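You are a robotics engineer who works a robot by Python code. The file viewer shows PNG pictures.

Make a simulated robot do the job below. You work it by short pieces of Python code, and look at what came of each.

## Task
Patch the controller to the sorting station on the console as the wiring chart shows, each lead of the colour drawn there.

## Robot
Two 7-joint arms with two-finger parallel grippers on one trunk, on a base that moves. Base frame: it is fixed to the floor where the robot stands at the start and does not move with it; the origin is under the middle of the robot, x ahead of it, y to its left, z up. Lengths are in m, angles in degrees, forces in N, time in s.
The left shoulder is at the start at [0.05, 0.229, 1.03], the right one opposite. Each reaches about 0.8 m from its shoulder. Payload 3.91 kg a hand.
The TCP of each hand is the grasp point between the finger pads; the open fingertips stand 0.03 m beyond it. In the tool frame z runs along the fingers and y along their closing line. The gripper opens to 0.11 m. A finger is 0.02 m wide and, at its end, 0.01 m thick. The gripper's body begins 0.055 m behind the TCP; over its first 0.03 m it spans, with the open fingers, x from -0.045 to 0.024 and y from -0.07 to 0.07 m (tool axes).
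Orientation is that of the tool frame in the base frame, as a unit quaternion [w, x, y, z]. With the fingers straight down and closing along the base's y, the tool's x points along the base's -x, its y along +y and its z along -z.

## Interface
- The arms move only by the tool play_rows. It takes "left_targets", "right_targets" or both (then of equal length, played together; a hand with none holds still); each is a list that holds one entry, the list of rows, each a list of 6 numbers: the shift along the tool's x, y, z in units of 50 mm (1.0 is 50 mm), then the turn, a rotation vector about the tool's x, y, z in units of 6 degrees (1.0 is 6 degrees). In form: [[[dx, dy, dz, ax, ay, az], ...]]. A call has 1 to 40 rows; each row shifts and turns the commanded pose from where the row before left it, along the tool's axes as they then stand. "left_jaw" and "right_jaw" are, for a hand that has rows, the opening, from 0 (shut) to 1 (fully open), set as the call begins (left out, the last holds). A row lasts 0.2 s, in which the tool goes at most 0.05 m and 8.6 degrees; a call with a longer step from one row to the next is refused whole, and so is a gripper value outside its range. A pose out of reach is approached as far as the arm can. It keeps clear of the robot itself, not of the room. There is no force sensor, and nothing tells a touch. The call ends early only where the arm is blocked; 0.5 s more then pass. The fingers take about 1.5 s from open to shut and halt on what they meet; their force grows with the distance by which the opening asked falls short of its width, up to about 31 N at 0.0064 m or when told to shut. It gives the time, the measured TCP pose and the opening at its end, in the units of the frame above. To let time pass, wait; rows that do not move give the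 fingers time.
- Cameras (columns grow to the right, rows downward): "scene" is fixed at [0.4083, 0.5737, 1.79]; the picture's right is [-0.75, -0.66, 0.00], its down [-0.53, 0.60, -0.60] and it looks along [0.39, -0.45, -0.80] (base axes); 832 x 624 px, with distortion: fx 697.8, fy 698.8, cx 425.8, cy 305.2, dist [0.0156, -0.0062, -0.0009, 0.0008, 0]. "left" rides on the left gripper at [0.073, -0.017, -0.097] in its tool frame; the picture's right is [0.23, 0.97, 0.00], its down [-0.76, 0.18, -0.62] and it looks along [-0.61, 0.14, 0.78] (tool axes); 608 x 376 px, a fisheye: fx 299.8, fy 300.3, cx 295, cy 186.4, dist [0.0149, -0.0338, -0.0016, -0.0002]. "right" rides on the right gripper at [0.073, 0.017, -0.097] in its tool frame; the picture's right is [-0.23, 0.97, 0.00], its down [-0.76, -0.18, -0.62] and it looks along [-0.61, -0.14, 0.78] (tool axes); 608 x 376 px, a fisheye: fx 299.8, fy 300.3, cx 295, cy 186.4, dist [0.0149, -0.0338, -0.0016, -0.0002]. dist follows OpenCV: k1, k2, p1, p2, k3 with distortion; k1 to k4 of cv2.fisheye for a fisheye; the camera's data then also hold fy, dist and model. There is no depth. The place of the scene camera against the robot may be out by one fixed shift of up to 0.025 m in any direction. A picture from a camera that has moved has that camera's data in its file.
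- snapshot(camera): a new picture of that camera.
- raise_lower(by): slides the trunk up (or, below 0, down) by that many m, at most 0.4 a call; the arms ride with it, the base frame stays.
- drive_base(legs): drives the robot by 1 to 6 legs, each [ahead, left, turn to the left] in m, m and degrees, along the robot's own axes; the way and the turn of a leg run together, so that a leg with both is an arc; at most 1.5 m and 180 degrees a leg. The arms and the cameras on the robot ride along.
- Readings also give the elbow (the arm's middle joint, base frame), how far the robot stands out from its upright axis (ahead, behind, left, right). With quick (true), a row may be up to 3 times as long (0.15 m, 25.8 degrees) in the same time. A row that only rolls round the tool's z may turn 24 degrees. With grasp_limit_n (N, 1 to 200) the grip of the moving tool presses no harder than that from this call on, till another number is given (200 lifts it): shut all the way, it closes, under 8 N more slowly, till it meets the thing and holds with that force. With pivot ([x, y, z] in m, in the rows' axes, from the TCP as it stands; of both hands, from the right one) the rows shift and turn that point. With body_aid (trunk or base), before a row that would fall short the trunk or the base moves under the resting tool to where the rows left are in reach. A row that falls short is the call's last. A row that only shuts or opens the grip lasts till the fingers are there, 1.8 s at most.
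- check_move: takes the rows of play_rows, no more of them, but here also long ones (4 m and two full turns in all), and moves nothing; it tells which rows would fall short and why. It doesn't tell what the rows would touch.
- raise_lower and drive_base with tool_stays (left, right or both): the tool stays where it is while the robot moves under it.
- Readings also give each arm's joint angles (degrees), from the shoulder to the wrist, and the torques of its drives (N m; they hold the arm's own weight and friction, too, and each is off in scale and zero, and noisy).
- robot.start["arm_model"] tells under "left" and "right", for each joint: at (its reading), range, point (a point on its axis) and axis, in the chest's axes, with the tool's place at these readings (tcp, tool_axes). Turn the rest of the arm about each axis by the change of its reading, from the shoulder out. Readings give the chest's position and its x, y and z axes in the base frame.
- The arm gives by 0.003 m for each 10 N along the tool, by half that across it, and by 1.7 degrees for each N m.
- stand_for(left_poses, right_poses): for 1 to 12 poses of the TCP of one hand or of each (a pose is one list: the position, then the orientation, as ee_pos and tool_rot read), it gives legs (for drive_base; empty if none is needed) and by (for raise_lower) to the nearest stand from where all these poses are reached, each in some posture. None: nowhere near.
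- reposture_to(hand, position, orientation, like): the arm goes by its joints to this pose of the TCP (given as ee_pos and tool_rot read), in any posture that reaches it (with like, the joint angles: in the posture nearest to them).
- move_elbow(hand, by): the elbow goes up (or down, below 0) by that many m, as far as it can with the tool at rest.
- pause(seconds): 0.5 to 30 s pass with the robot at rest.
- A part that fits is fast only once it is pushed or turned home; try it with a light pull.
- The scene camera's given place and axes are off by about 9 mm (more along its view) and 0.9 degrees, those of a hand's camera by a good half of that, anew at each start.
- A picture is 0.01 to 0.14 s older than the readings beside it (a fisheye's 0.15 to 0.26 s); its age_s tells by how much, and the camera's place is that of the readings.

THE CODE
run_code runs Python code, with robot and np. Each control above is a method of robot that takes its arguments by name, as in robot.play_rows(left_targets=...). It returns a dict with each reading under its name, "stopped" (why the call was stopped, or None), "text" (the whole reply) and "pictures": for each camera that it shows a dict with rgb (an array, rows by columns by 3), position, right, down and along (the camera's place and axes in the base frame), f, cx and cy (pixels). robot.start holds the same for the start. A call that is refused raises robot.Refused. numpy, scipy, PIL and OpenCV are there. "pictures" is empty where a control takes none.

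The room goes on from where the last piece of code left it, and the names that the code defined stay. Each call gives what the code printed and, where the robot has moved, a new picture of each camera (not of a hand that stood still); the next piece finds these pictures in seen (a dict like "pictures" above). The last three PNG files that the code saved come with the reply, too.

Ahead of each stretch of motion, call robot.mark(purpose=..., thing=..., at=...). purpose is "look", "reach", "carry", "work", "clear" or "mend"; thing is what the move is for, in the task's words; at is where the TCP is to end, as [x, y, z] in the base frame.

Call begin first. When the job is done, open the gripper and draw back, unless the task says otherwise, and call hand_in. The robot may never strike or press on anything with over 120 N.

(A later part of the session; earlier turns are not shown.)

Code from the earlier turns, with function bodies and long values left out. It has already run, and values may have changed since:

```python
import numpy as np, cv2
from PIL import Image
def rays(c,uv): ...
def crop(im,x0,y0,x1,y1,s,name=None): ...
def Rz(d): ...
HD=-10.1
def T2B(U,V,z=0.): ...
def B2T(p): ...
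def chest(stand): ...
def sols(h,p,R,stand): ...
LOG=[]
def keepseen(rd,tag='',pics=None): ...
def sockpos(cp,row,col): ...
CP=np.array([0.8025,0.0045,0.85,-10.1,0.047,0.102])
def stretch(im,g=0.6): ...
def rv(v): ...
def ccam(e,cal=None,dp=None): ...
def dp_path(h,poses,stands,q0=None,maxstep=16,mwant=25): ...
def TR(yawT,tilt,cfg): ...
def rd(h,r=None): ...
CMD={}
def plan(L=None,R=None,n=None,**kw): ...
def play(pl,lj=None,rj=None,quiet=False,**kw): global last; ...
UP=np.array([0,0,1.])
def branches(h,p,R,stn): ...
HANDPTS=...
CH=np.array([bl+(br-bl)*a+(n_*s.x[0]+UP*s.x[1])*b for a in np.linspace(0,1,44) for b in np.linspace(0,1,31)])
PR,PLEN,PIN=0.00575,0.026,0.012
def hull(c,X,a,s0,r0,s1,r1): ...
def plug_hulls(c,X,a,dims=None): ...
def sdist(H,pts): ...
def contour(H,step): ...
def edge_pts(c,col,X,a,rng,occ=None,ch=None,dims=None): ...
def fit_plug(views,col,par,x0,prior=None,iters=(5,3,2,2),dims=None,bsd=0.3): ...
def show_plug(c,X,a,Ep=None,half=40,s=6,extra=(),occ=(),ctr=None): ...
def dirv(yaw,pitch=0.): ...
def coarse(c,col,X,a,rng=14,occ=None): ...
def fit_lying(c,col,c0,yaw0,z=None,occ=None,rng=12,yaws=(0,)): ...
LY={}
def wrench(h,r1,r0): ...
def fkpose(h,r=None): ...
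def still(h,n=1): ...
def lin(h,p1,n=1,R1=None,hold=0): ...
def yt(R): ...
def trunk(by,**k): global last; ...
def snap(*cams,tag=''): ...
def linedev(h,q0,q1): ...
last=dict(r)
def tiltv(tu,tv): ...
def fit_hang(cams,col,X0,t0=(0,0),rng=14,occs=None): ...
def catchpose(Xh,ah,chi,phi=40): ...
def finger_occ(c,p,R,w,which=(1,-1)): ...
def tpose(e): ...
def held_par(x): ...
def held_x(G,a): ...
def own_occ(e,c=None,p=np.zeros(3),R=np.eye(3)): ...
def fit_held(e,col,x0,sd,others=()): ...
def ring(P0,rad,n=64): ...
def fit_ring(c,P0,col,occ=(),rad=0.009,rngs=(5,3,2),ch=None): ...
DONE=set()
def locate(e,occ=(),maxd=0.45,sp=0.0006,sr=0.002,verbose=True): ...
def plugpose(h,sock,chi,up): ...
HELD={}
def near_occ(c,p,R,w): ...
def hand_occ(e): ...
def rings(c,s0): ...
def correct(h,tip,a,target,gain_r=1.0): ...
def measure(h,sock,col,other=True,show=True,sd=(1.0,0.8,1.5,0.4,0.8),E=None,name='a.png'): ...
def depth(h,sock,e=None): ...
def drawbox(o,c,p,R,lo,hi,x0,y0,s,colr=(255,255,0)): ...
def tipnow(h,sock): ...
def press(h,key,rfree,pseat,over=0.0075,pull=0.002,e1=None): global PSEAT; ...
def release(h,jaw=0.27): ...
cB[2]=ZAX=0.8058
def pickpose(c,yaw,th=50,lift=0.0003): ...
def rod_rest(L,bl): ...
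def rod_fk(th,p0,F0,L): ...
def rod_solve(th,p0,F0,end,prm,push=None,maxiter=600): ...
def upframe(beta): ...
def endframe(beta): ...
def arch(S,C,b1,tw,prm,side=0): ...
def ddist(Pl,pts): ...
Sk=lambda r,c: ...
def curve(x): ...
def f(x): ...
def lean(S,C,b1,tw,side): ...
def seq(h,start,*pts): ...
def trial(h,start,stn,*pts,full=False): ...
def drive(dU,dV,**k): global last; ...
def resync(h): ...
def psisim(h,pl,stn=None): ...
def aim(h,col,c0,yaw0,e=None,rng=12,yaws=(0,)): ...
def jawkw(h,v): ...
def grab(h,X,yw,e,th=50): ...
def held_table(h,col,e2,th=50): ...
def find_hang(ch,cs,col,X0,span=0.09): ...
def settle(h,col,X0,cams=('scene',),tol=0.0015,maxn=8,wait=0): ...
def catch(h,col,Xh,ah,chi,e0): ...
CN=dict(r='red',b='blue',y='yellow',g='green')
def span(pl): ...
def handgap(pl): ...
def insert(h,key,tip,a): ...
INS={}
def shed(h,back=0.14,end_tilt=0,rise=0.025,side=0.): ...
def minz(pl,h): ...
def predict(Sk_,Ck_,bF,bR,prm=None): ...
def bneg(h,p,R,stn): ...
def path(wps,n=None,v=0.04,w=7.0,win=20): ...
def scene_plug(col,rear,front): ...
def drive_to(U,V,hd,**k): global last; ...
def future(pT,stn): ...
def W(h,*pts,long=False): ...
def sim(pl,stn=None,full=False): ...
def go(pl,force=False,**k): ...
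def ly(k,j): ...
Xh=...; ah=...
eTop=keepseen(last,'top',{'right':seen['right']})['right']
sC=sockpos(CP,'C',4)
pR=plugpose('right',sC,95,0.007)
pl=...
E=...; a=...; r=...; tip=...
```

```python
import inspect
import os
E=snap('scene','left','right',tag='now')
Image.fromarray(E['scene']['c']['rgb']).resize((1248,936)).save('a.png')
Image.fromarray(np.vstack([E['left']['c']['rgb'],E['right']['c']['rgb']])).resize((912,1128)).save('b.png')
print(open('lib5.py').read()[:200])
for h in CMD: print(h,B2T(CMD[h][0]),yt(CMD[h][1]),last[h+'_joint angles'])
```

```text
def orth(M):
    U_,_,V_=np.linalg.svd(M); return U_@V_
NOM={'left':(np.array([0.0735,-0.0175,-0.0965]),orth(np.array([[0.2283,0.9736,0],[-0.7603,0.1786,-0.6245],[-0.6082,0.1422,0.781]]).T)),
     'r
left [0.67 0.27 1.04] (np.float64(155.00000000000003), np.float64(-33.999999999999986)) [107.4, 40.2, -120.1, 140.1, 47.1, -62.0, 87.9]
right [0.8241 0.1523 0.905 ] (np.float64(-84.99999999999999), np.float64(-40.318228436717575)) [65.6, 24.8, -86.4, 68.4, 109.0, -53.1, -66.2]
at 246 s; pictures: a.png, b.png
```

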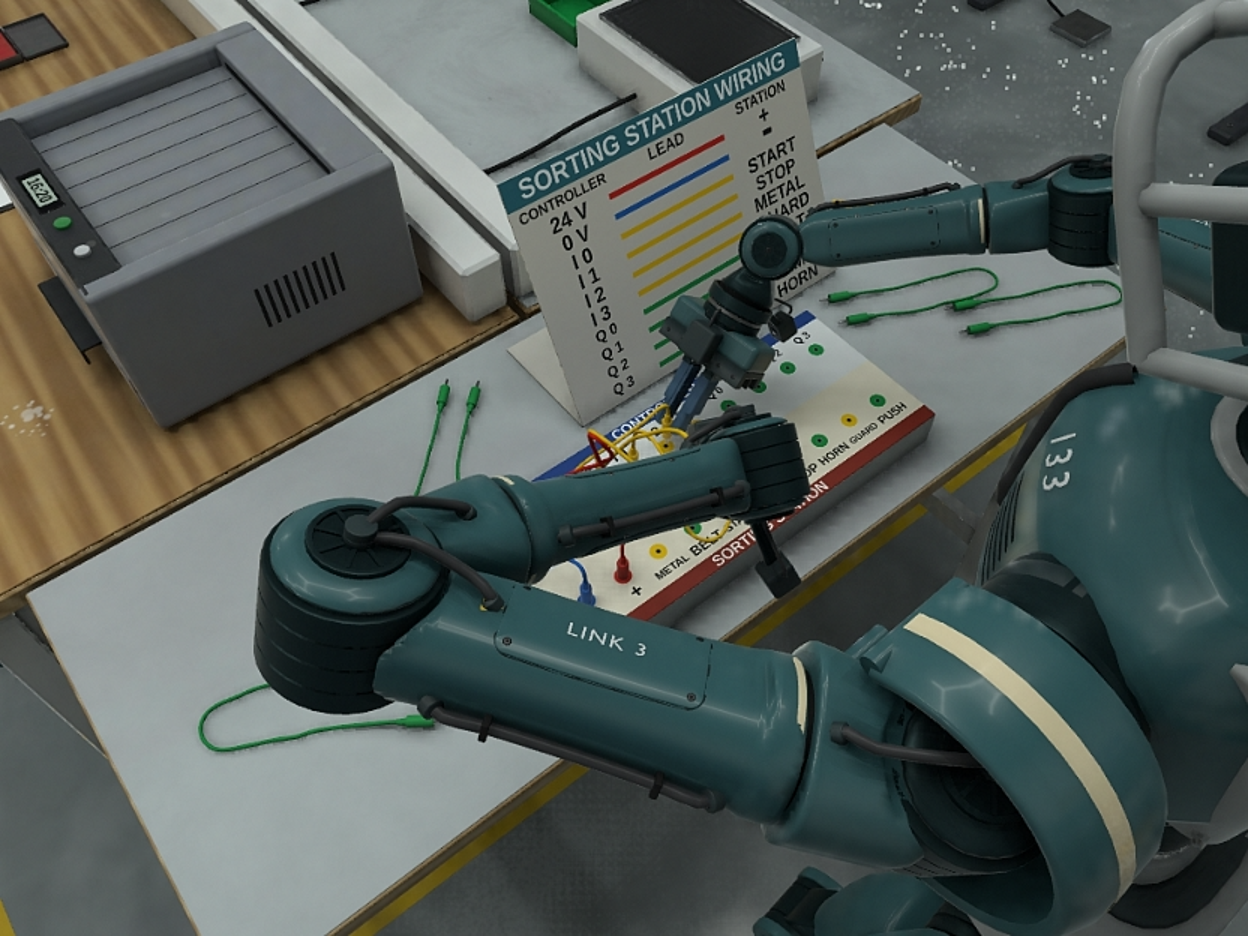

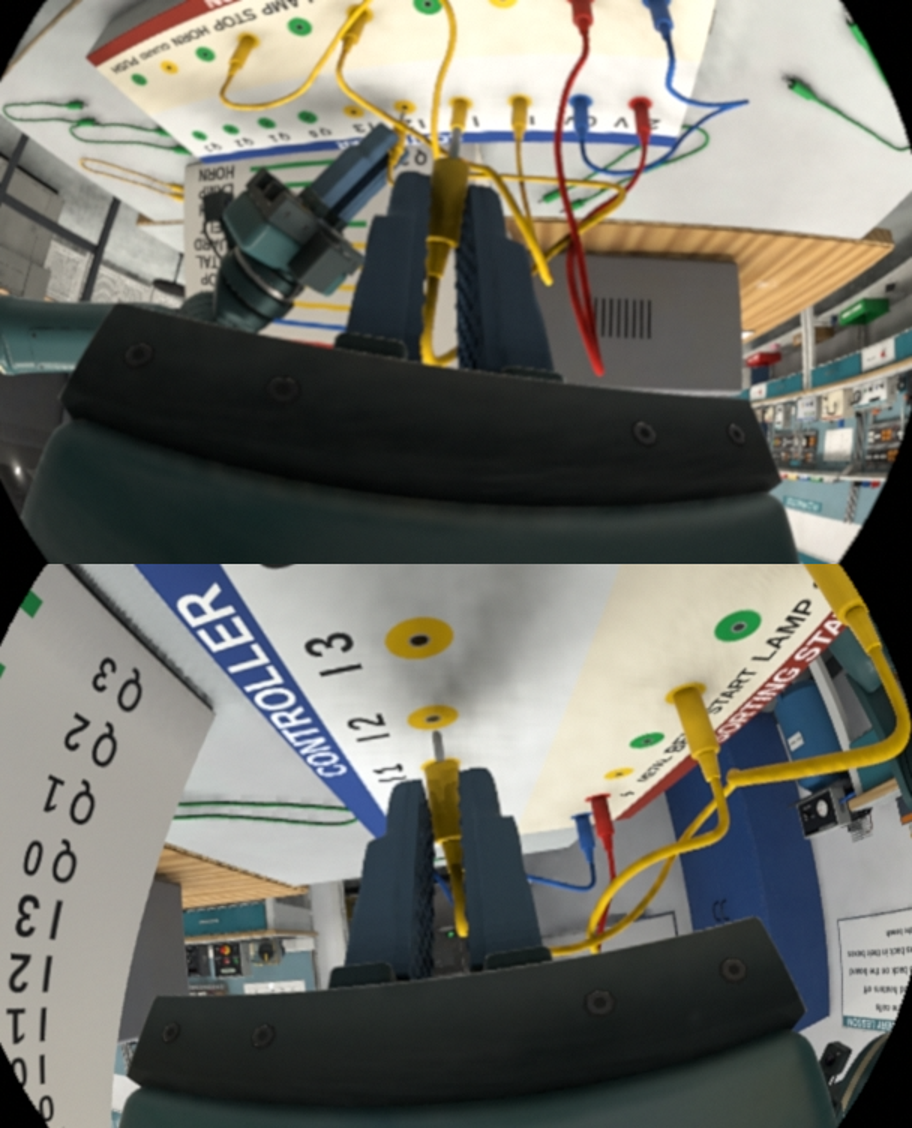

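```python
ok=insert('right',('C',4),tip+0.001*UP,a); print(ok)
```

```text
entered: tip [-0.1 -0.4 -2.9] F [-0.6 -1.2  5. ]
  pressed: face [-0.4  0.3  0.7] F [-4.3 -3.8 15.4] give 6.9
  pulled: face [ 0.  -0.6  0.2] F [ 1.8  2.3 -2.3] give -2.5
True
at 248 s; pictures: scene, right, b.png
```

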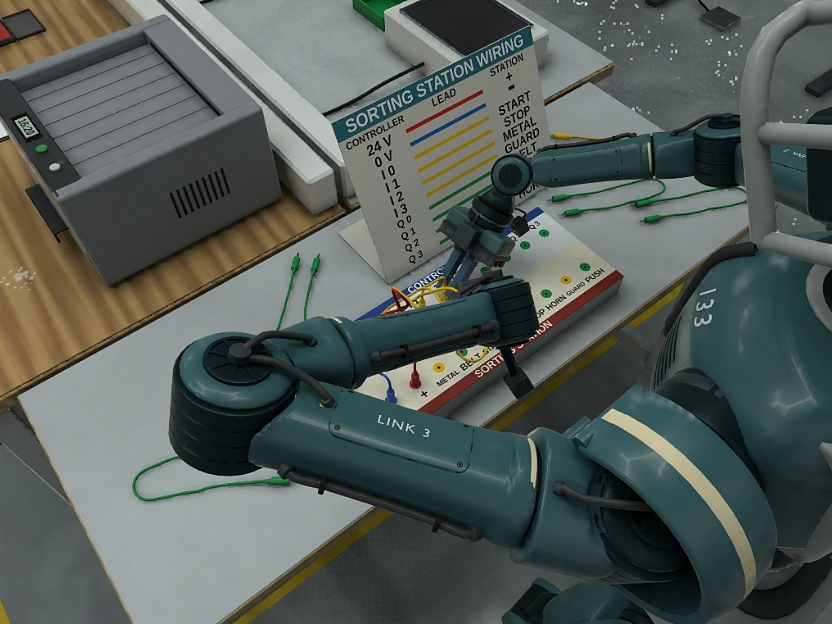

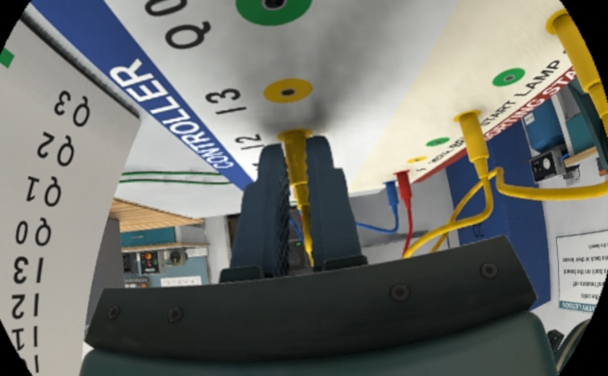

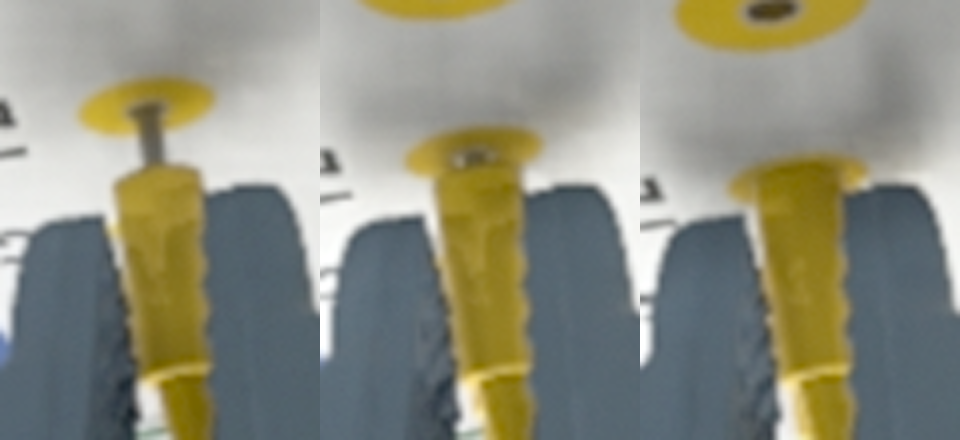

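```python
S2=sockpos(CP,'S',2)
pL,RL=plugpose('left',S2,-22,0.006); print(B2T(pL),yt(RL))
sh=shed('right',back=0.20,rise=0.04)
for s in sh: print(B2T(s[0]),yt(s[1]))
pl=plan(R=sh,L=[(CMD['left'][0],CMD['left'][1],1),(pL+0.05*UP+Rz(HD)@np.array([-0.01,0.005,0]),RL,0.8),(pL,RL,0.4)],w=8,v=0.045)
print({h:len(v[0]) for h,v in pl.items()}, handgap(pl), sim(pl))
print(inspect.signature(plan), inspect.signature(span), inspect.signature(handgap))
```

```text
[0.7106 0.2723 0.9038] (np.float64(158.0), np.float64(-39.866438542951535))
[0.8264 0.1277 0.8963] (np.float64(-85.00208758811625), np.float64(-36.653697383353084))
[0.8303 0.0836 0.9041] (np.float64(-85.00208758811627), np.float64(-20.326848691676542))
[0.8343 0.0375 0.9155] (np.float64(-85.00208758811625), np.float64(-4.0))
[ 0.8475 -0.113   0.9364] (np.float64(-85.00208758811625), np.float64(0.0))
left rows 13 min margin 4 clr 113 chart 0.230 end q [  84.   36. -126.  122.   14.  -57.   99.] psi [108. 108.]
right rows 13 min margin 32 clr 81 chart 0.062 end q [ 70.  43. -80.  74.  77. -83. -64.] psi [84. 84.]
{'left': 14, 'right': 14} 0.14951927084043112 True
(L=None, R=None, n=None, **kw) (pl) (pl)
at 248 s; pictures: none, as the robot has not moved
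```

```python
robot.mark(purpose='clear',thing='yellow plug in socket I2',at=[float(v) for v in sh[-1][0]])
release('right')
sh=shed('right',back=0.20,rise=0.04)
robot.mark(purpose='carry',thing='free plug of the yellow lead to socket METAL',at=[float(v) for v in pL])
pl=plan(R=sh,L=[(pL+0.07*UP+Rz(HD)@np.array([-0.015,0.003,0]),RL,0.7),(pL+0.02*UP,RL,0.6),(pL,RL,0.4)],w=8,v=0.045)
r=go(pl)
x,tip,a,E=measure('left',S2,'y',other=False,sd=(1,1.5,2,.4,.8)) if 'y' in CN else print(CN)
```

```text
left rows 13 min margin 4 clr 114 chart 0.230 end q [  84.   36. -126.  122.   14.  -57.   99.] psi [108. 108.]
right rows 13 min margin 32 clr 80 chart 0.061 end q [ 70.  43. -80.  73.  77. -83. -64.] psi [84. 84.]
t 251.9 stopped None
  left T [0.71   0.2724 0.9046] err mm(T) [-0.5  0.1  0.8] deg [ 0.05 -0.03 -0.34] w 0.0106 q [83.6, 36.0, -126.8, 122.2, 13.8, -56.8, 99.0]
  right T [ 0.8457 -0.1141  0.9342] err mm(T) [-1.8 -1.1 -0.7] deg [ 0.25 -0.05  0.24] w 0.0295 q [83.9, 42.3, -103.8, 73.2, 90.9, -71.5, -63.4]
  locate left ['C5', 'C6', 'S2', 'S3', 'S5', 'S7'] rms 0.18 dp [ 0.2  0.  -0.9] [-0.06 -0.04 -0.02]
  held [-0.2 -0.1 50.2  0.1  0.3] sd [0.5 1.1 1.8 0.2 0.5] [0.35] [137] | tip-sock [-0.2 -0.3  5.1] lean [0.1 0.1]
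at 252 s; pictures: scene, right, left, a.png
```

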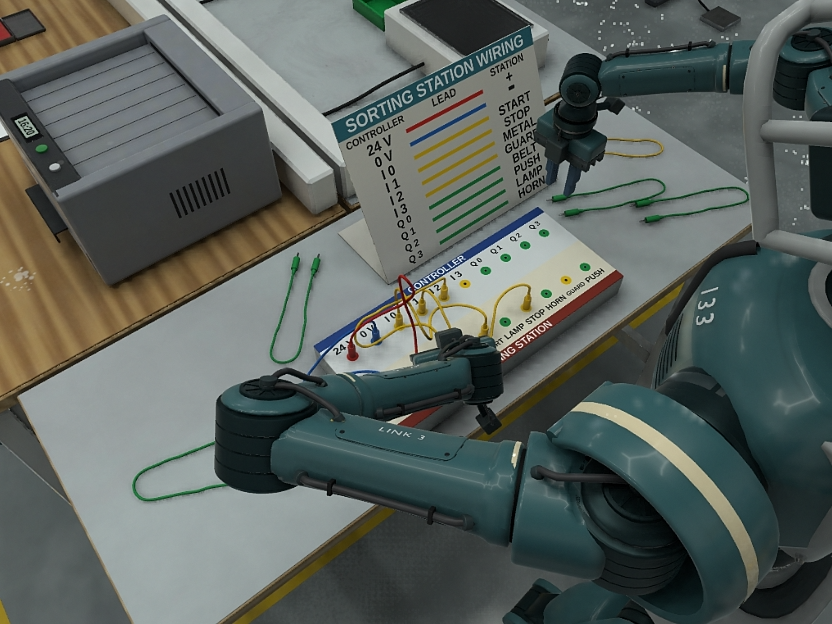

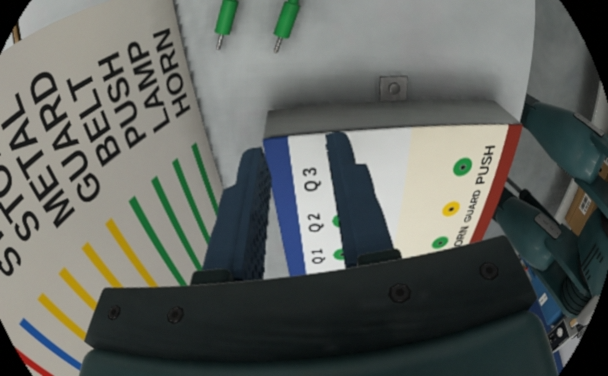

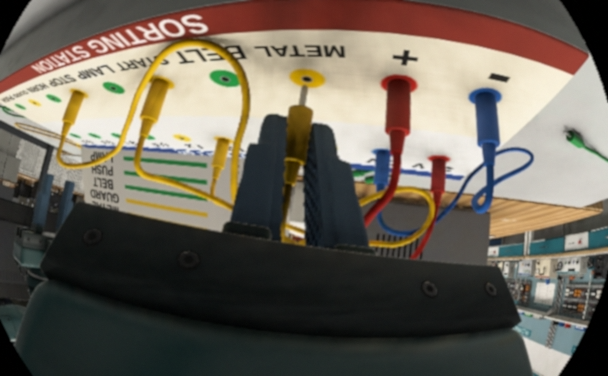

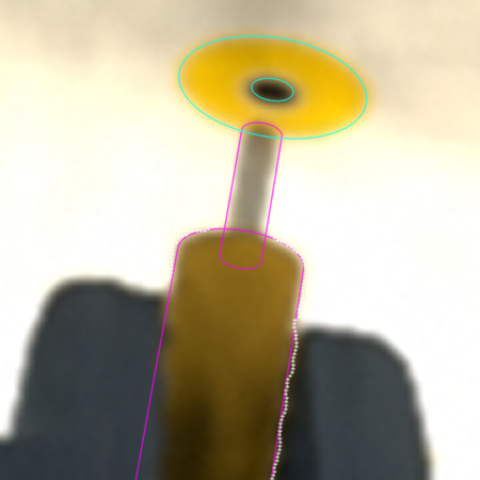

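```python
HELD['left']=x
ok=insert('left',('S',2),tip,a); print(ok)
```

```text
entered: tip [ 0.  -0.5 -1.5] F [-0.5  0.1 10.9]
  NOT IN
False
at 253 s; pictures: scene, left, b.png
```

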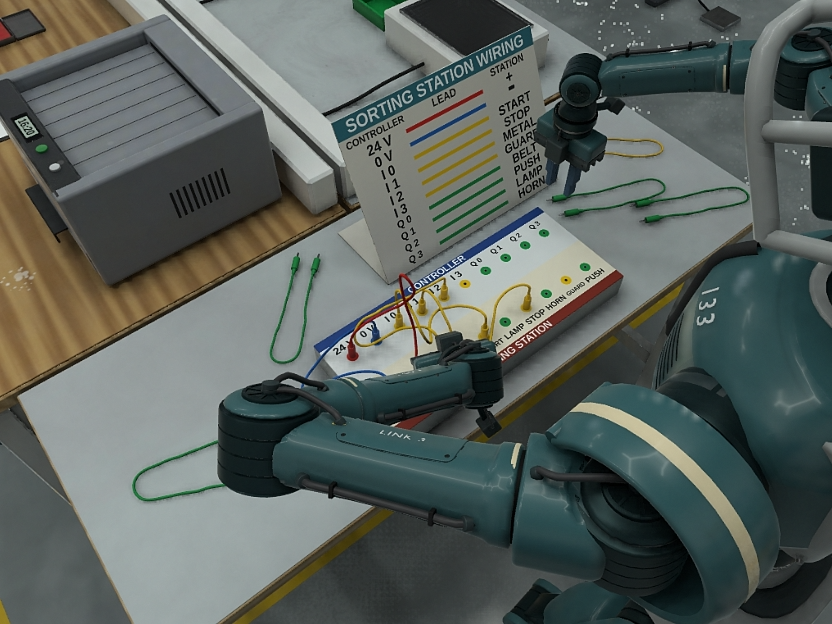

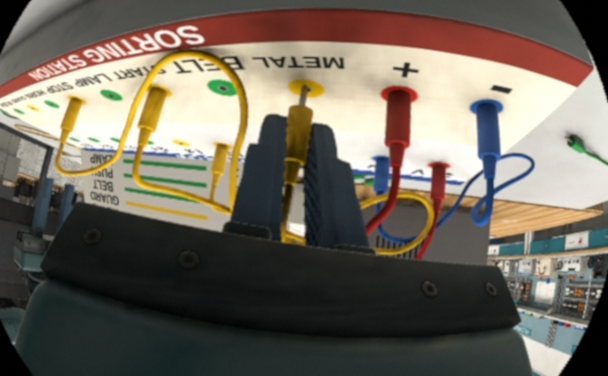

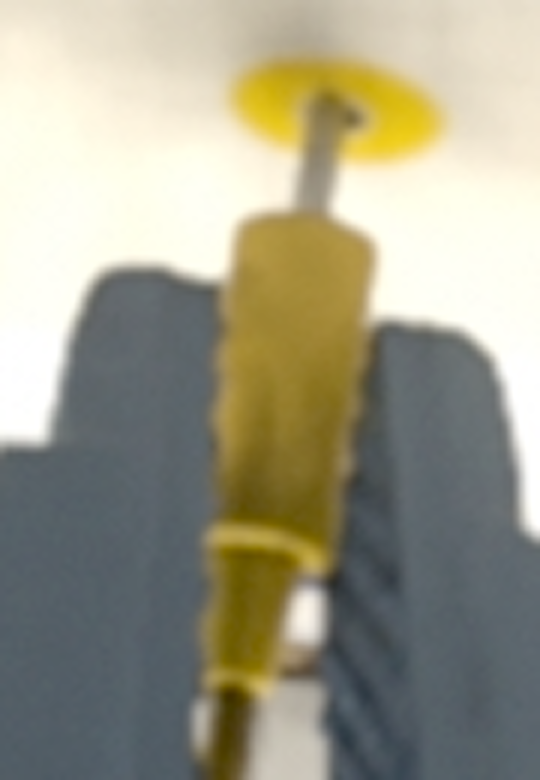

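```python
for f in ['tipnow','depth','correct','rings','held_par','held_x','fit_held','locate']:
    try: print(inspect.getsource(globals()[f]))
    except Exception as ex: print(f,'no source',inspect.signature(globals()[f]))
DONE.discard(('S',2))
x2,tip2,a2,E=measure('left',S2,'y',other=False,sd=(1,1.5,2,.4,.8))
e=E['left']; crop(stretch(e['c']['rgb']),285,72,330,118,20,'b.png')
print(wrench('left',last,INS['rfree']))
```

```text
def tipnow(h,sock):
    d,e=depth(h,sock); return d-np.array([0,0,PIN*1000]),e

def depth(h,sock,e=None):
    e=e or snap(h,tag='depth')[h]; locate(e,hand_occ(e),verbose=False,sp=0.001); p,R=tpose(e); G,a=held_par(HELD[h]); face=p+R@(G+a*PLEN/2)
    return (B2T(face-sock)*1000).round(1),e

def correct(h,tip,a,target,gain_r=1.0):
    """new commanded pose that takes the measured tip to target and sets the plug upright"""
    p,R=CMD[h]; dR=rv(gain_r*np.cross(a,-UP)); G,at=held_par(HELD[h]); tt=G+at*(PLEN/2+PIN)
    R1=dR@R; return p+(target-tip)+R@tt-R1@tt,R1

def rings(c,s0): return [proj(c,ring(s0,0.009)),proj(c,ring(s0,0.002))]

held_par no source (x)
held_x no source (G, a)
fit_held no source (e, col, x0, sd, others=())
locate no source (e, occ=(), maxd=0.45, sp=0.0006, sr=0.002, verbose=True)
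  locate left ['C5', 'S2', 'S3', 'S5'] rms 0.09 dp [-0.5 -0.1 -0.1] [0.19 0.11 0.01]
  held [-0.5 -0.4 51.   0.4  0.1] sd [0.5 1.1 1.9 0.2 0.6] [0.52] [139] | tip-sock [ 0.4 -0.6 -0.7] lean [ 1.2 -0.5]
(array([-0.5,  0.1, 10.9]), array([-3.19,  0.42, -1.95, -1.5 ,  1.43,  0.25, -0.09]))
at 253 s; pictures: a.png, b.png
```

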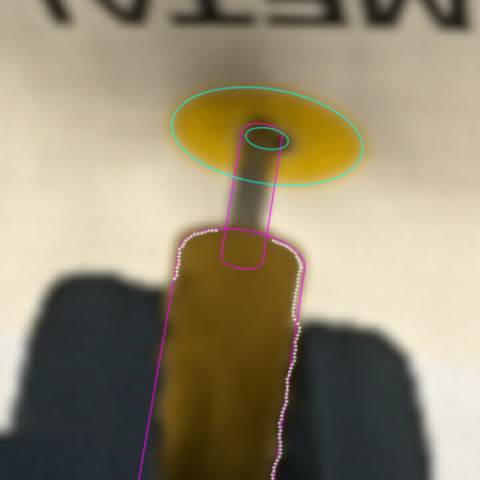

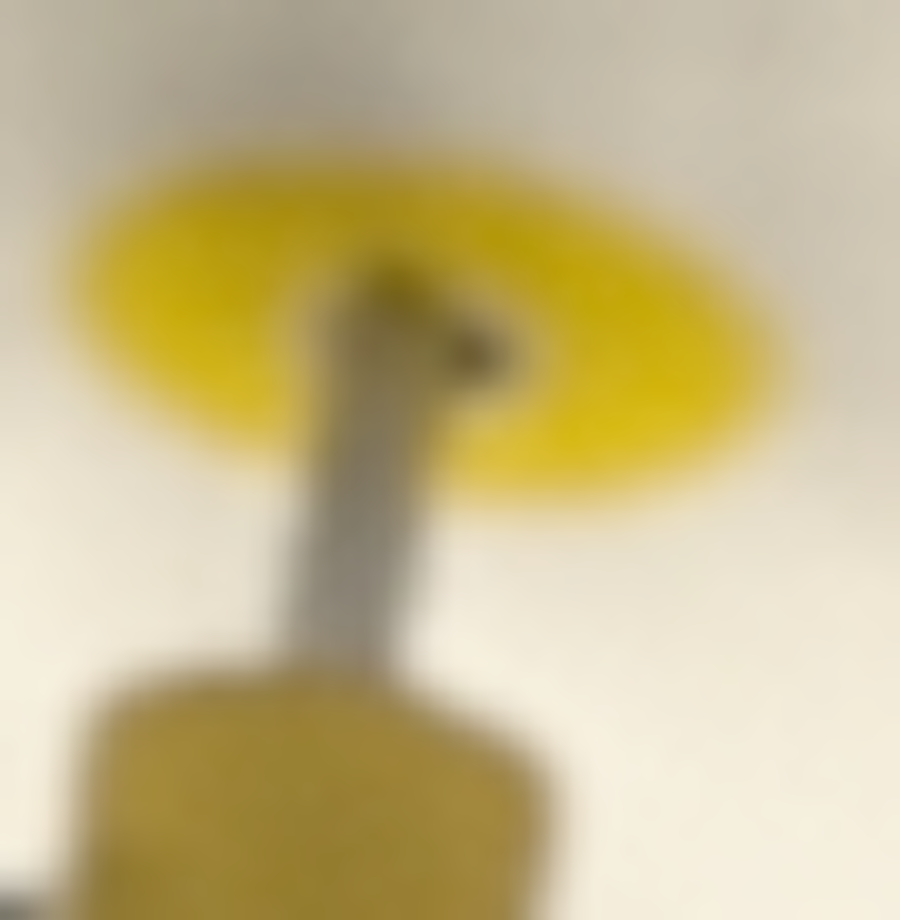

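```python
e=E['left']; c=ccam(e); p,R=tpose(e)
G,at=held_par(x2); X=p+R@G; tipm=X+R@at*(PLEN/2+PIN)
d=c['position']-tipm; d/=np.linalg.norm(d); print('elev',np.degrees(np.arcsin(d[2])),B2T(tipm-S2)*1000)
for zt in (0,0.0004):
    s=(S2[2]+zt-tipm[2])/d[2]; t2=tipm+s*d
    print(zt,B2T(t2-S2)*1000, held_x(R.T@(X+s*d-p),at))
# ray through visible tip on the plane
for px in ([304.75,85.1],[306.2,88.5]):
    rr=rays(c,np.array([px])-0.5)[0]; s=(S2[2]-c['position'][2])/rr[2]; print(px,B2T(c['position']+s*rr-S2)*1000)
print(HELD['left'],B2T(CMD['left'][0]),B2T(p),B2T(fkpose('left')[0]))
```

```text
elev 29.88350558599964 [ 0.3928 -0.6412 -0.7077]
0 [-0.7946 -0.3145  0.    ] [-1.2047  0.8335 50.9562  0.2801  0.1305]
0.0004 [-1.4657 -0.1299  0.4   ] [-1.6089  1.5219 50.9562  0.195   0.1305]
[304.75, 85.1] [-3.7512  0.0416  0.    ]
[306.2, 88.5] [-0.5026  0.1626  0.    ]
[-0.2205 -0.0585 50.1866  0.1207  0.3484] [0.7108 0.2726 0.8922] [0.7096 0.2722 0.8971] [0.7097 0.2727 0.8979]
at 253 s; pictures: none, as the robot has not moved
```

```python
s=(S2[2]+0.0006-tipm[2])/d[2]; xn=held_x(R.T@(X+s*d-p),at); xn[2]=50.3; print(xn)
# keep the tip where the contact put it
tt=R.T@(tipm+s*d-p); G1,a1=held_par(xn); xn=held_x(tt-a1*(PLEN/2+PIN),a1); print(xn); HELD['left']=xn
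robot.mark(purpose='mend',thing='yellow plug over socket METAL',at=[float(v) for v in CMD['left'][0]+0.008*UP])
p0=CMD['left'][0]; p1=p0+0.0085*UP+Rz(HD)@np.array([0.0015,0,0])
R0_=CMD['left'][1]
r=play({'left':(np.array([p0,p0+0.0065*UP,p1]),np.array([R0_]*3))},quiet=True)
x,tip,a,E=measure('left',S2,'y',other=False,sd=(0.4,0.3,0.7,.2,.4))
```

```text
[-1.811   1.8661 50.3     0.1524  0.1305]
[-1.8143  1.5626 50.3     0.1524  0.1305]
  locate left ['C5', 'S2', 'S3', 'S5', 'S7'] rms 0.12 dp [-1.8 -0.8 -1.3] [ 0.04 -0.05 -0.05]
  held [-1.5  1.6 50.3  0.2  0.2] sd [0.2 0.3 0.7 0.1 0.3] [0.42] [142] | tip-sock [-1.8  0.8  1.8] lean [ 0.2 -0.1]
at 254 s; pictures: scene, a.png
```

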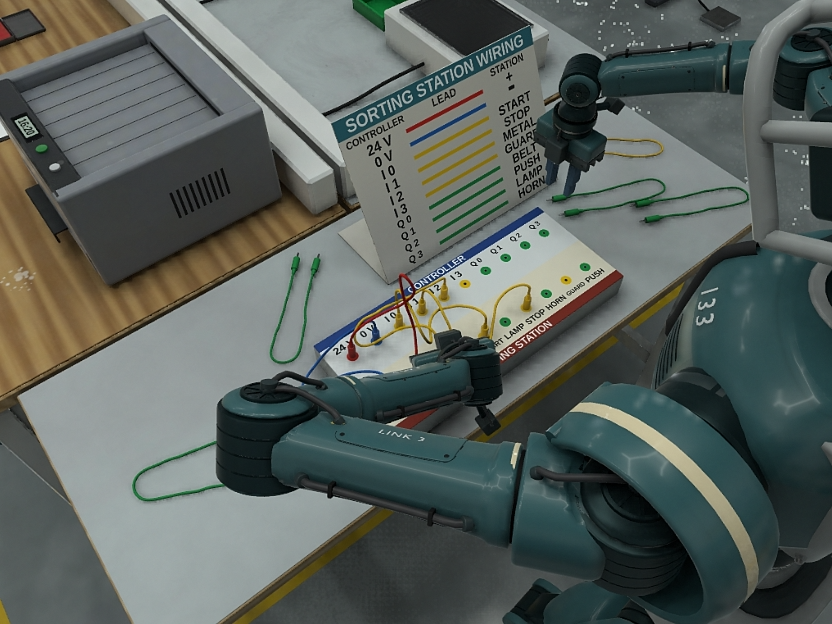

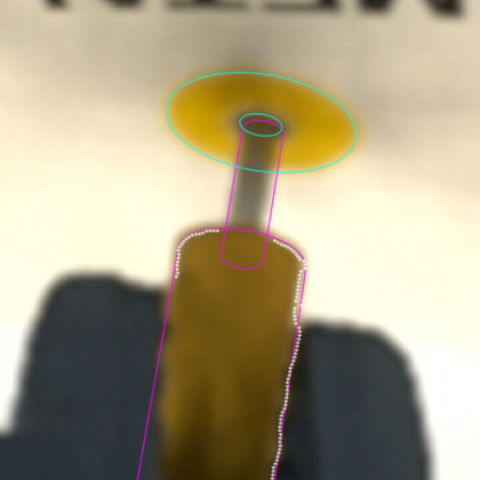

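```python
x,tip,a,E=measure('left',S2,'y',other=False,sd=(0.4,0.3,0.7,.2,.4)); print(B2T(CMD['left'][0]),B2T(rd('left')[0]),E['left']['c'].get('age_s'))
```

```text
locate left ['C5', 'S2', 'S3', 'S5', 'S7'] rms 0.14 dp [-1.8 -0.7 -1.2] [ 0.05 -0.05 -0.06]
  held [-1.5  1.6 50.4  0.2  0.1] sd [0.2 0.3 0.7 0.1 0.3] [0.49] [142] | tip-sock [-1.8  0.8  1.8] lean [ 0.2 -0.2]
[0.7123 0.2726 0.9007] [0.7109 0.2746 0.8997] 0.193
at 254 s; pictures: a.png
```

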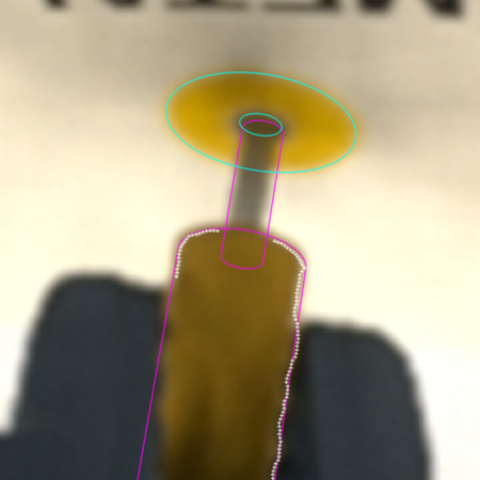

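```python
last=dict(robot.pause(seconds=0.5))
x,tip,a,E=measure('left',S2,'y',other=False,sd=(0.4,0.3,0.7,.2,.4)); print(B2T(CMD['left'][0]),B2T(rd('left')[0]),B2T(fkpose('left')[0]),B2T(tpose(E['left'])[0]),wrench('left',last,INS['rfree']))
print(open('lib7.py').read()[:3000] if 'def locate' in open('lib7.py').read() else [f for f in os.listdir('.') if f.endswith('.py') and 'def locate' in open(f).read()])
```

```text
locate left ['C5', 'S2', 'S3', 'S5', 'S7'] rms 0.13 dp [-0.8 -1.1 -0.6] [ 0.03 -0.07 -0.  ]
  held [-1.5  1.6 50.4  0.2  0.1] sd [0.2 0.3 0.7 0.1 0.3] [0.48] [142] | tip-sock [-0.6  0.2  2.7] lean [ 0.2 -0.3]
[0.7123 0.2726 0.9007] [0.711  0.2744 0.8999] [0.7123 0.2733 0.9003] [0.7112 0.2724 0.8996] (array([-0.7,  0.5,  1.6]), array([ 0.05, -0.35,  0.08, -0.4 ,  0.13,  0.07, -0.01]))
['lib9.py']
at 254 s; pictures: scene, a.png
```

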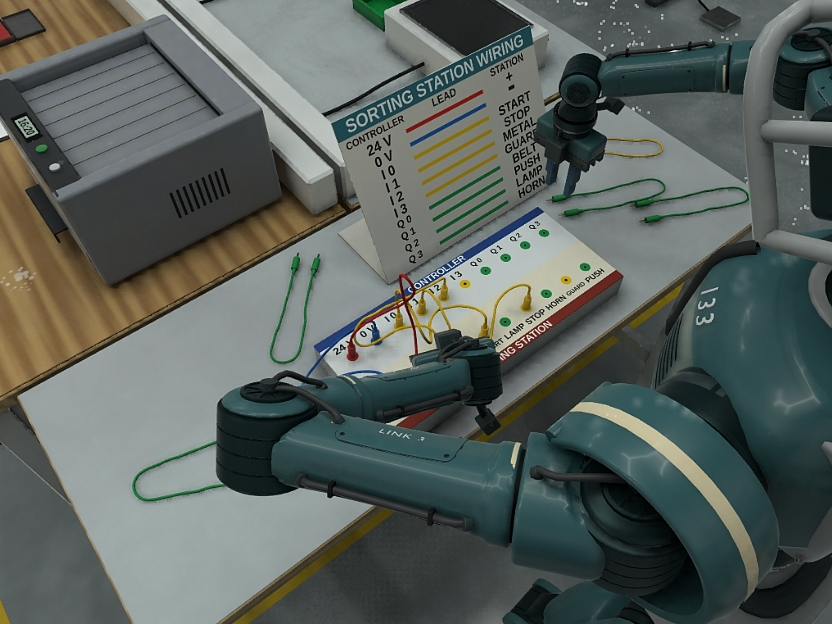

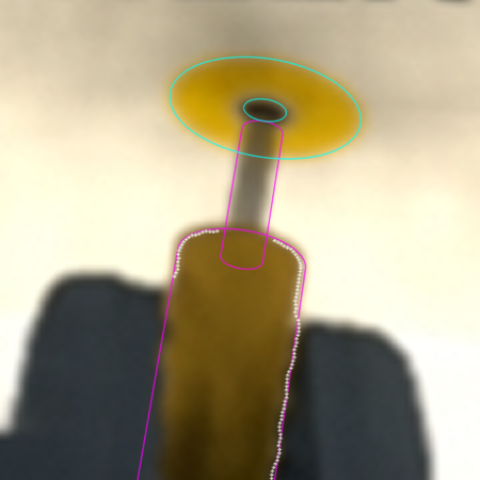

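```python
HELD['left']=x
_measure=measure
def measure(h,sock,col,wait=0.5,**k):
    global last
    if wait: last=dict(robot.pause(seconds=wait))
    return _measure(h,sock,col,**k)
ok=insert('left',('S',2),tip,a); print(ok)
```

```text
entered: tip [ 0.   0.4 -2.2] F [1.3 0.2 3.3]
  pressed: face [0.4 0.1 0.5] F [ 0.6  0.5 13. ] give 5.1
  pulled: face [0.3 0.4 0.6] F [ 4.6 -3.9 -5.7] give -1.5
True
at 257 s; pictures: scene, left, b.png
```

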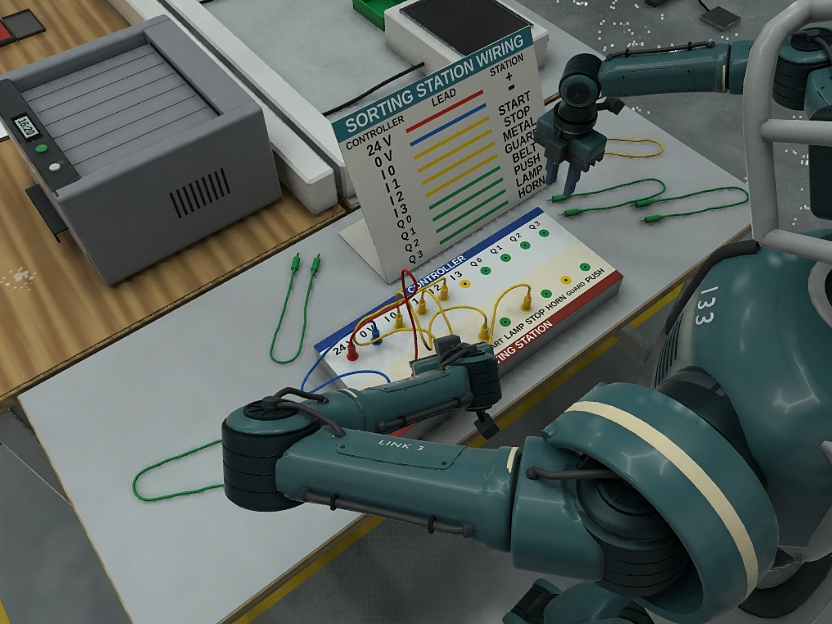

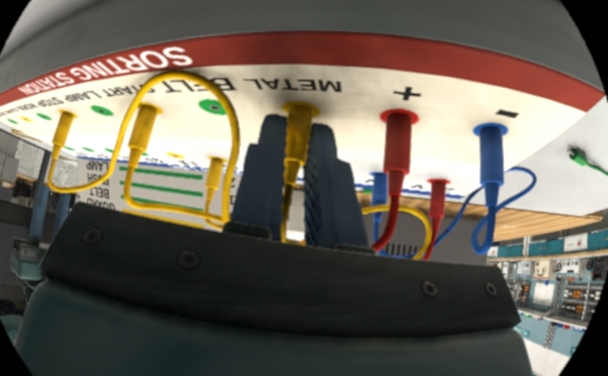

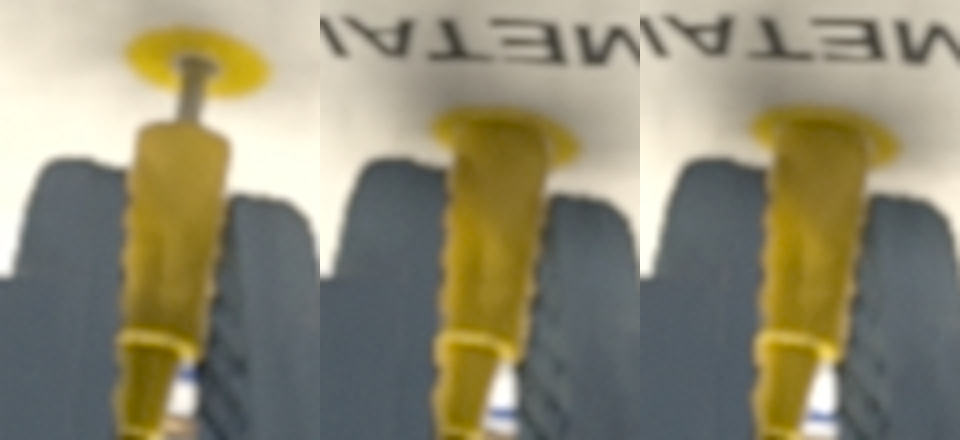

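```python
print([ (k,B2T(np.r_[v[0][:2],0]).round(3),round(v[1]-HD)) for k,v in LY.items()])
Xy=T2B(0.980,-0.289,ZAX)
for th in (50,):
  pg,Rg=pickpose(Xy,47+HD,th)
  for hd in (0,-10):
    for z in (1.25,1.18,1.10,1.02):
        print('th',th,'hd',hd,'z',z,[[bneg('right',pg,Rg,chest((U,V,hd,z))) for V in (0.08,0.03,-0.02,-0.08)] for U in (0.32,0.35,0.38,0.40)])
pC,RC=plugpose('right',sockpos(CP,'C',5),95,0.0); pS,RS=plugpose('left',sockpos(CP,'S',8),-22,0.0)
for z in (1.25,1.2):
    print('C5',z,[[bneg('right',pC,RC,chest((U,V,0,z))) for V in (0.12,0.08,0.03,-0.02,-0.08)] for U in (0.30,0.32,0.35,0.38)])
    print('S8',z,[[bneg('left',pS,RS,chest((U,V,0,z))) for V in (0.12,0.08,0.03,-0.02,-0.08)] for U in (0.30,0.32,0.35,0.38)])
```

```text
[(('blue', 0), array([0.956, 0.659, 0.   ]), -32), (('blue', 1), array([0.932, 0.623, 0.   ]), -29), (('gLn', 0), array([0.824, 0.505, 0.   ]), -94), (('gLn', 1), array([0.782, 0.519, 0.   ]), -98), (('yLn', 0), array([0.71 , 0.506, 0.   ]), -140), (('yLn', 1), array([0.682, 0.538, 0.   ]), -142), (('red', 0), array([1.08 , 0.551, 0.   ]), 74), (('red', 1), array([1.043, 0.564, 0.   ]), 73), (('yLf', 0), array([0.921, 0.525, 0.   ]), 166), (('yLf', 1), array([0.916, 0.483, 0.   ]), 167), (('gLf', 0), array([1.078, 0.31 , 0.   ]), -42), (('gLf', 1), array([1.049, 0.283, 0.   ]), -49), (('gR1', 0), array([ 0.89 , -0.185,  0.   ]), 81), (('gR1', 1), array([ 0.849, -0.174,  0.   ]), 82), (('yR1', 0), array([ 0.767, -0.174,  0.   ]), 135), (('yR1', 1), array([ 0.742, -0.205,  0.   ]), 141), (('gR2', 0), array([ 0.775, -0.297,  0.   ]), 65), (('gR2', 1), array([ 0.738, -0.278,  0.   ]), 65), (('yR2', 0), array([ 1.01 , -0.319,  0.   ]), 44), (('yR2', 1), array([ 0.98 , -0.289,  0.   ]), 47)]
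th 50 hd 0 z 1.25 [[-1, -1, 11, 23], [-1, 19, 30, 37], [21, 34, 42, 48], [31, 41, 48, 48]]
th 50 hd 0 z 1.18 [[6, 24, 34, 41], [27, 38, 46, 43], [40, 49, 49, 39], [47, 54, 48, 38]]
th 50 hd 0 z 1.1 [[28, 39, 46, 38], [41, 48, 43, 35], [51, 46, 41, 33], [51, 45, 39, 27]]
th 50 hd 0 z 1.02 [[37, 44, 38, 32], [48, 41, 36, 30], [45, 40, 36, 24], [45, 39, 33, 19]]
th 50 hd -10 z 1.25 [[-1, -1, -1, -1], [-1, -1, 0, 17], [-1, 14, 26, 33], [9, 26, 35, 41]]
th 50 hd -10 z 1.18 [[-1, -1, 9, 21], [-1, 19, 30, 37], [23, 35, 43, 45], [33, 43, 49, 43]]
th 50 hd -10 z 1.1 [[-1, 19, 29, 37], [24, 36, 43, 40], [38, 47, 43, 36], [46, 48, 41, 34]]
th 50 hd -10 z 1.02 [[15, 29, 38, 37], [33, 43, 39, 33], [45, 42, 37, 31], [46, 41, 36, 27]]
C5 1.25 [[45, 39, 31, 22, 7], [48, 42, 34, 25, 13], [51, 46, 38, 29, 18], [54, 49, 40, 32, 21]]
S8 1.25 [[25, 32, 35, 29, 23], [25, 32, 32, 25, 20], [25, 31, 28, 21, 16], [24, 28, 24, 18, 12]]
C5 1.2 [[48, 42, 34, 25, 12], [50, 44, 37, 28, 16], [54, 48, 40, 31, 20], [49, 51, 42, 34, 23]]
S8 1.2 [[25, 32, 29, 23, 17], [24, 31, 26, 19, 14], [24, 28, 22, 15, 9], [21, 26, 18, 11, 5]]
at 257 s; pictures: none, as the robot has not moved
```

```python
def PO(pT,y,t): return T2B(*pT),TR(y,t,'up')
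pc_,Rc_=catchpose(T2B(0.767,-0.05,0.95),-UP,-45); print(B2T(pc_),yt(Rc_),B2T(pg),yt(Rg))
poses=[('right',pg,Rg),('right',*PO((0.93,-0.32,1.30),-20,0)),('right',*PO((0.775,-0.11,1.32),270,-32)),('left',pc_,Rc_),('left',*PO((0.675,0.06,1.0),135,-40)),('right',pC,RC),('left',*PO((0.70,0.04,1.02),140,-33)),('left',pS,RS)]
for U in (0.33,0.345,0.36):
    for V in (0.04,0.01,-0.02):
        print(U,V,[bneg(h,p,R,chest((U,V,0,1.25))) for h,p,R in poses])
E=snap('scene','right',tag='now')
crop(E['scene']['c']['rgb'],530,100,790,260,5,'a.png')
print(len(LOG),[(e['i'],e['cam'],e['tag'],B2T(e['p']).round(2),np.round(yt(e['R'])),np.round(e['base'],2)) for e in LOG[-75:] if e['cam']=='right' and e['tag'] in('aim','closed','hang','lift','')][:14])
```

```text
[ 0.7565 -0.0395  0.9722] (np.float64(135.0), np.float64(-39.99999999999999)) [ 0.9652 -0.3049  0.8266] (np.float64(47.0), np.float64(49.99999999999999))
0.33 0.04 [-1, -1, 28, 35, 7, 37, 15, 32]
0.33 0.01 [11, 3, 30, 31, 4, 32, 11, 28]
0.33 -0.02 [19, 9, 31, 28, 3, 27, 9, 24]
0.345 0.04 [12, 10, 29, 32, 5, 39, 12, 30]
0.345 0.01 [21, 11, 31, 28, 2, 34, 9, 26]
0.345 -0.02 [28, 12, 32, 25, 0, 28, 6, 22]
0.36 0.04 [22, 11, 28, 30, 2, 40, 9, 28]
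0.36 0.01 [29, 12, 30, 26, -1, 35, 6, 24]
0.36 -0.02 [34, 13, 32, 22, -1, 30, 3, 20]
177 [(107, 'right', 'hang', array([0.69, 0.03, 1.  ]), array([-105.,  -40.]), array([ 0.38,  0.24, -9.9 ])), (109, 'right', 'hang', array([0.69, 0.03, 1.  ]), array([-105.,  -40.]), array([ 0.38,  0.24, -9.9 ])), (111, 'right', 'hang', array([0.69, 0.03, 1.  ]), array([-105.,  -40.]), array([ 0.38,  0.24, -9.9 ])), (113, 'right', 'hang', array([0.69, 0.03, 1.  ]), array([-105.,  -40.]), array([ 0.38,  0.24, -9.9 ])), (116, 'right', 'closed', array([0.7 , 0.16, 0.97]), array([-100.,  -40.]), array([ 0.38,  0.24, -9.9 ])), (129, 'right', 'hang', array([ 0.69, -0.02,  1.  ]), array([-105.,  -40.]), array([ 0.36,  0.12, -9.8 ])), (131, 'right', 'hang', array([ 0.69, -0.02,  1.  ]), array([-105.,  -40.]), array([ 0.36,  0.12, -9.8 ])), (133, 'right', 'hang', array([ 0.69, -0.02,  1.  ]), array([-105.,  -40.]), array([ 0.36,  0.12, -9.8 ])), (136, 'right', 'closed', array([0.72, 0.1 , 0.98]), array([-100.,  -40.]), array([ 0.36,  0.12, -9.8 ])), (147, 'right', 'aim', array([ 0.76, -0.22,  0.87]), array([140.,  50.]), array([ 0.35,  0.04, -9.5 ])), (148, 'right', 'closed', array([ 0.75, -0.21,  0.83]), array([139.,  50.]), array([ 0.35,  0.04, -9.5 ]))]
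at 257 s; pictures: a.png
```

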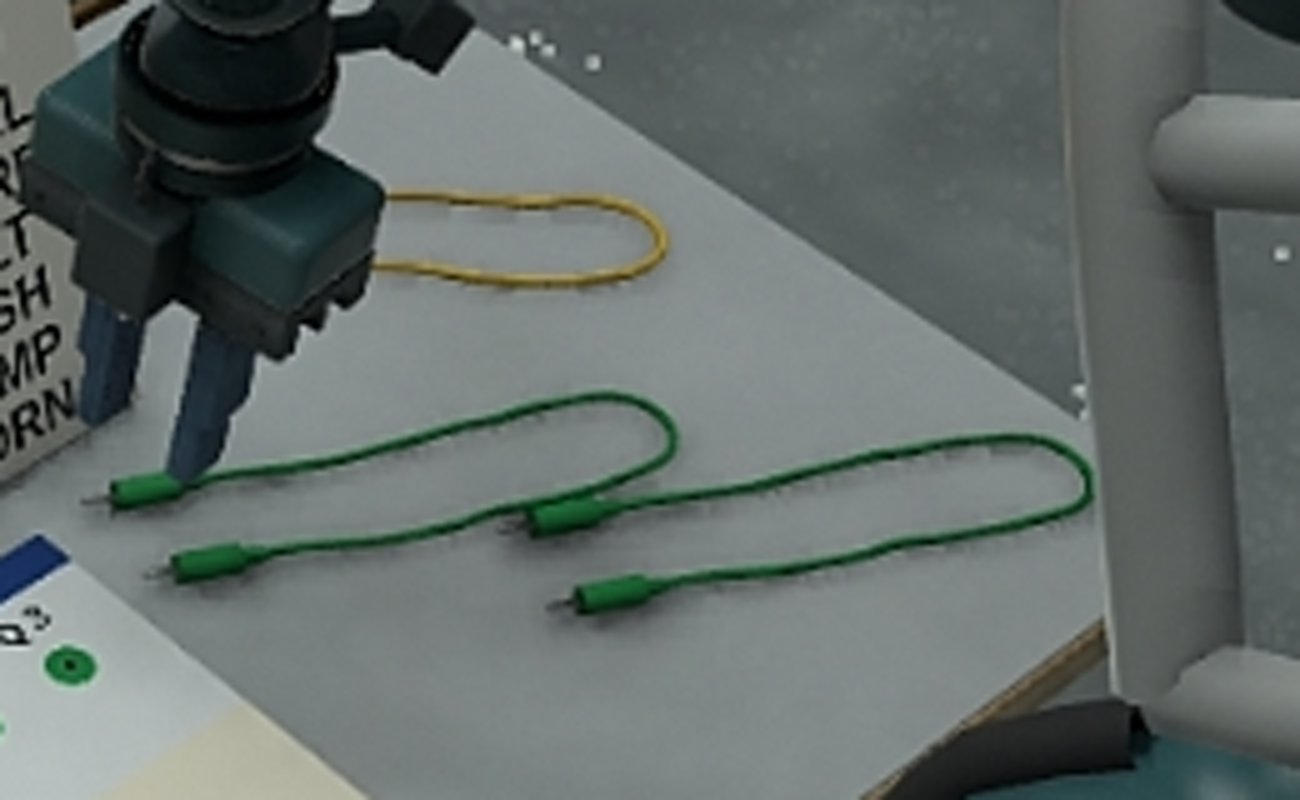

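```python
stn=(0.345,0.03,0,1.25)
pl_=CMD['left']; pb=B2T(pl_[0]-0.03*pl_[1][:,2])
wl=future((0.70,0.035,1.01),stn); print(pb,wl)
pl=plan(L=W('left',(pb,158,-40,0.5),((0.677,0.275,0.965),152,-38),(wl,135,-38)),R=W('right',((0.825,-0.165,0.945),5,25)),w=8,v=0.045)
print(sim(pl),handgap(pl),minz(pl,'right'))
def chartgap(p,R): return np.linalg.norm((HANDPTS@R.T+p)[:,None]-CH[None,::3],axis=2).min()
dd=T2B(0.044,-0.143,0); pR,RR=pl['right'][0][-1],pl['right'][1][-1]
print([round(chartgap(pR+t*dd,RR),3) for t in np.linspace(0,1,6)])
trial('right',(pR+dd,RR),chest(stn),((0.965,-0.305,0.872),47,50),full=True)
```

```text
[0.6952 0.2796 0.9097] [0.6559 0.1814 1.0098]
left rows 14 min margin 9 clr 110 chart 0.222 end q [  93.   30. -113.  133.   37.  -58.   77.] psi [102. 102.]
right rows 14 min margin 32 clr 147 chart 0.061 end q [  82.   64. -104.   98.   66.  -49. -140.] psi [102. 102.]
True 0.26537414425775324 0.9048956762020166
[np.float64(0.122), np.float64(0.12), np.float64(0.117), np.float64(0.109), np.float64(0.101), np.float64(0.096)]
right rows 9 min margin 21 clr 93 chart 0.030 end q [  37.   22.    3.   46. -116.   68.  -76.] psi [42. 18.]
[[  23.   37.  -14.   98. -142.   85.   11.   22.  130.   42.]
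 [  23.   37.  -14.   97. -142.   84.    9.   22.  130.   42.]
 [  22.   37.  -13.   94. -140.   79.    3.   24.  129.   42.]
 [  22.   37.  -13.   90. -136.   72.   -6.   28.  128.   42.]
 [  22.   32.   -8.   85. -134.   70.  -19.   30.  117.   36.]
 [  23.   28.   -4.   79. -131.   68.  -33.   33.  107.   30.]
 [  26.   25.    1.   71. -128.   68.  -47.   36.   99.   24.]
 [  30.   22.    5.   61. -124.   69.  -62.   40.   94.   18.]
 [  35.   22.    3.   51. -118.   68.  -72.   36.   98.   18.]
 [  37.   22.    3.   46. -116.   68.  -76.   31.   99.   18.]]
at 257 s; pictures: none, as the robot has not moved
```

```python
st=(pR+dd,RR)
def trial2(h,start,stn,q0,*pts,full=False):
    Ps,Rs=path([start]+seq(h,start,*pts)); d=dp_path(h,list(zip(Ps,Rs)),[chest(stn)]*len(Ps),np.array(q0,float))
    if d['fail'] is not None: print('fail',d); return
    g=[chartgap(p,R) for p,R in zip(Ps,Rs)]
    print(h,'rows',len(Ps)-1,'min margin',d['m'].min().round(),'chart %.3f'%min(g),'end q',d['q'][-1].round())
    if full: print(np.c_[d['q'],d['m'],d['clr']*1000,d['psi'],np.array(g)*1000].round(0))
    return (Ps[-1],Rs[-1]),d['q'][-1]
o=trial2('right',st,stn,[82,64,-104,98,66,-49,-140],((0.90,-0.33,0.91),35,45),((0.965,-0.305,0.872),47,50),((0.965,-0.305,0.827),47,50),full=True)
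H=HANDPTS@Rg.T+pg; D=np.linalg.norm(H[:,None]-CH[None],axis=2); i,j=np.unravel_index(D.argmin(),D.shape); print(D.min(),HANDPTS[i],B2T(H[i]),B2T(CH[j]))
print([j_['range'] for j_ in robot.start['arm_model']['right']['joints']] if 'joints' in robot.start['arm_model']['right'] else robot.start['arm_model']['right'].keys())
```

```text
fail {'fail': 5, 'why': 'no continuous way'}
0.021728071835140764 [ 0.01  -0.065  0.03 ] [ 0.9377 -0.2391  0.815 ] [ 0.9376 -0.2174  0.8163]
dict_keys(['at', 'range', 'point', 'axis', 'slides', 'tcp', 'tool_axes'])
at 257 s; pictures: none, as the robot has not moved
```

```python
print(np.array(robot.start['arm_model']['right']['range']).round())
q,el,ps,m,clr=sols('right',pg,Rg,chest(stn)); ok=(clr>0.02)&(q[:,5]<0)&(ps>10)&(ps<150)
print(np.c_[q,ps,m][ok].round()[::2])
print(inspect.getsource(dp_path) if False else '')
for y in (-60,-30,0,20,35,47):
    print(y,branches('right',*PO((0.90,-0.33,0.91),y,45),chest(stn)))
```

```text
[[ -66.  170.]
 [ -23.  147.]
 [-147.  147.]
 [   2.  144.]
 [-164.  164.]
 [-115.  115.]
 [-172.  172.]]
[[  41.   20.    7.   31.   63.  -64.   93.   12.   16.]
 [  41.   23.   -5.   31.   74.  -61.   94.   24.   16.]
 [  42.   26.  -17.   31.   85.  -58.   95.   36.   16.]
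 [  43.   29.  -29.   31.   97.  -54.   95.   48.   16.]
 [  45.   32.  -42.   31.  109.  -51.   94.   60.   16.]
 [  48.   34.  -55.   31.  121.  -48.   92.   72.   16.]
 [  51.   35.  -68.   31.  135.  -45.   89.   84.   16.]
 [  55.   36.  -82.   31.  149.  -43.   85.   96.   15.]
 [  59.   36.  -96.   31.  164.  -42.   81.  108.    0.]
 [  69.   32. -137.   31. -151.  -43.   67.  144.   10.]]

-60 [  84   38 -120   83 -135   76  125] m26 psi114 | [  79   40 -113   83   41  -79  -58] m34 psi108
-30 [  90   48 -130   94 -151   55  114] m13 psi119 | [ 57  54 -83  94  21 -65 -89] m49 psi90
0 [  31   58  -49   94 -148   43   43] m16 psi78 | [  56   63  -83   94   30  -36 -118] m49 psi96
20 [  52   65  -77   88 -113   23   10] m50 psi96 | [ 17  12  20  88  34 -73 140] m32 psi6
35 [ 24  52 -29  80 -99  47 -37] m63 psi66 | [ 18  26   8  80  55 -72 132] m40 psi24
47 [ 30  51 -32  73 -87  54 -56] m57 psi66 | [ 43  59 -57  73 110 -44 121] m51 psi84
at 257 s; pictures: none, as the robot has not moved
```

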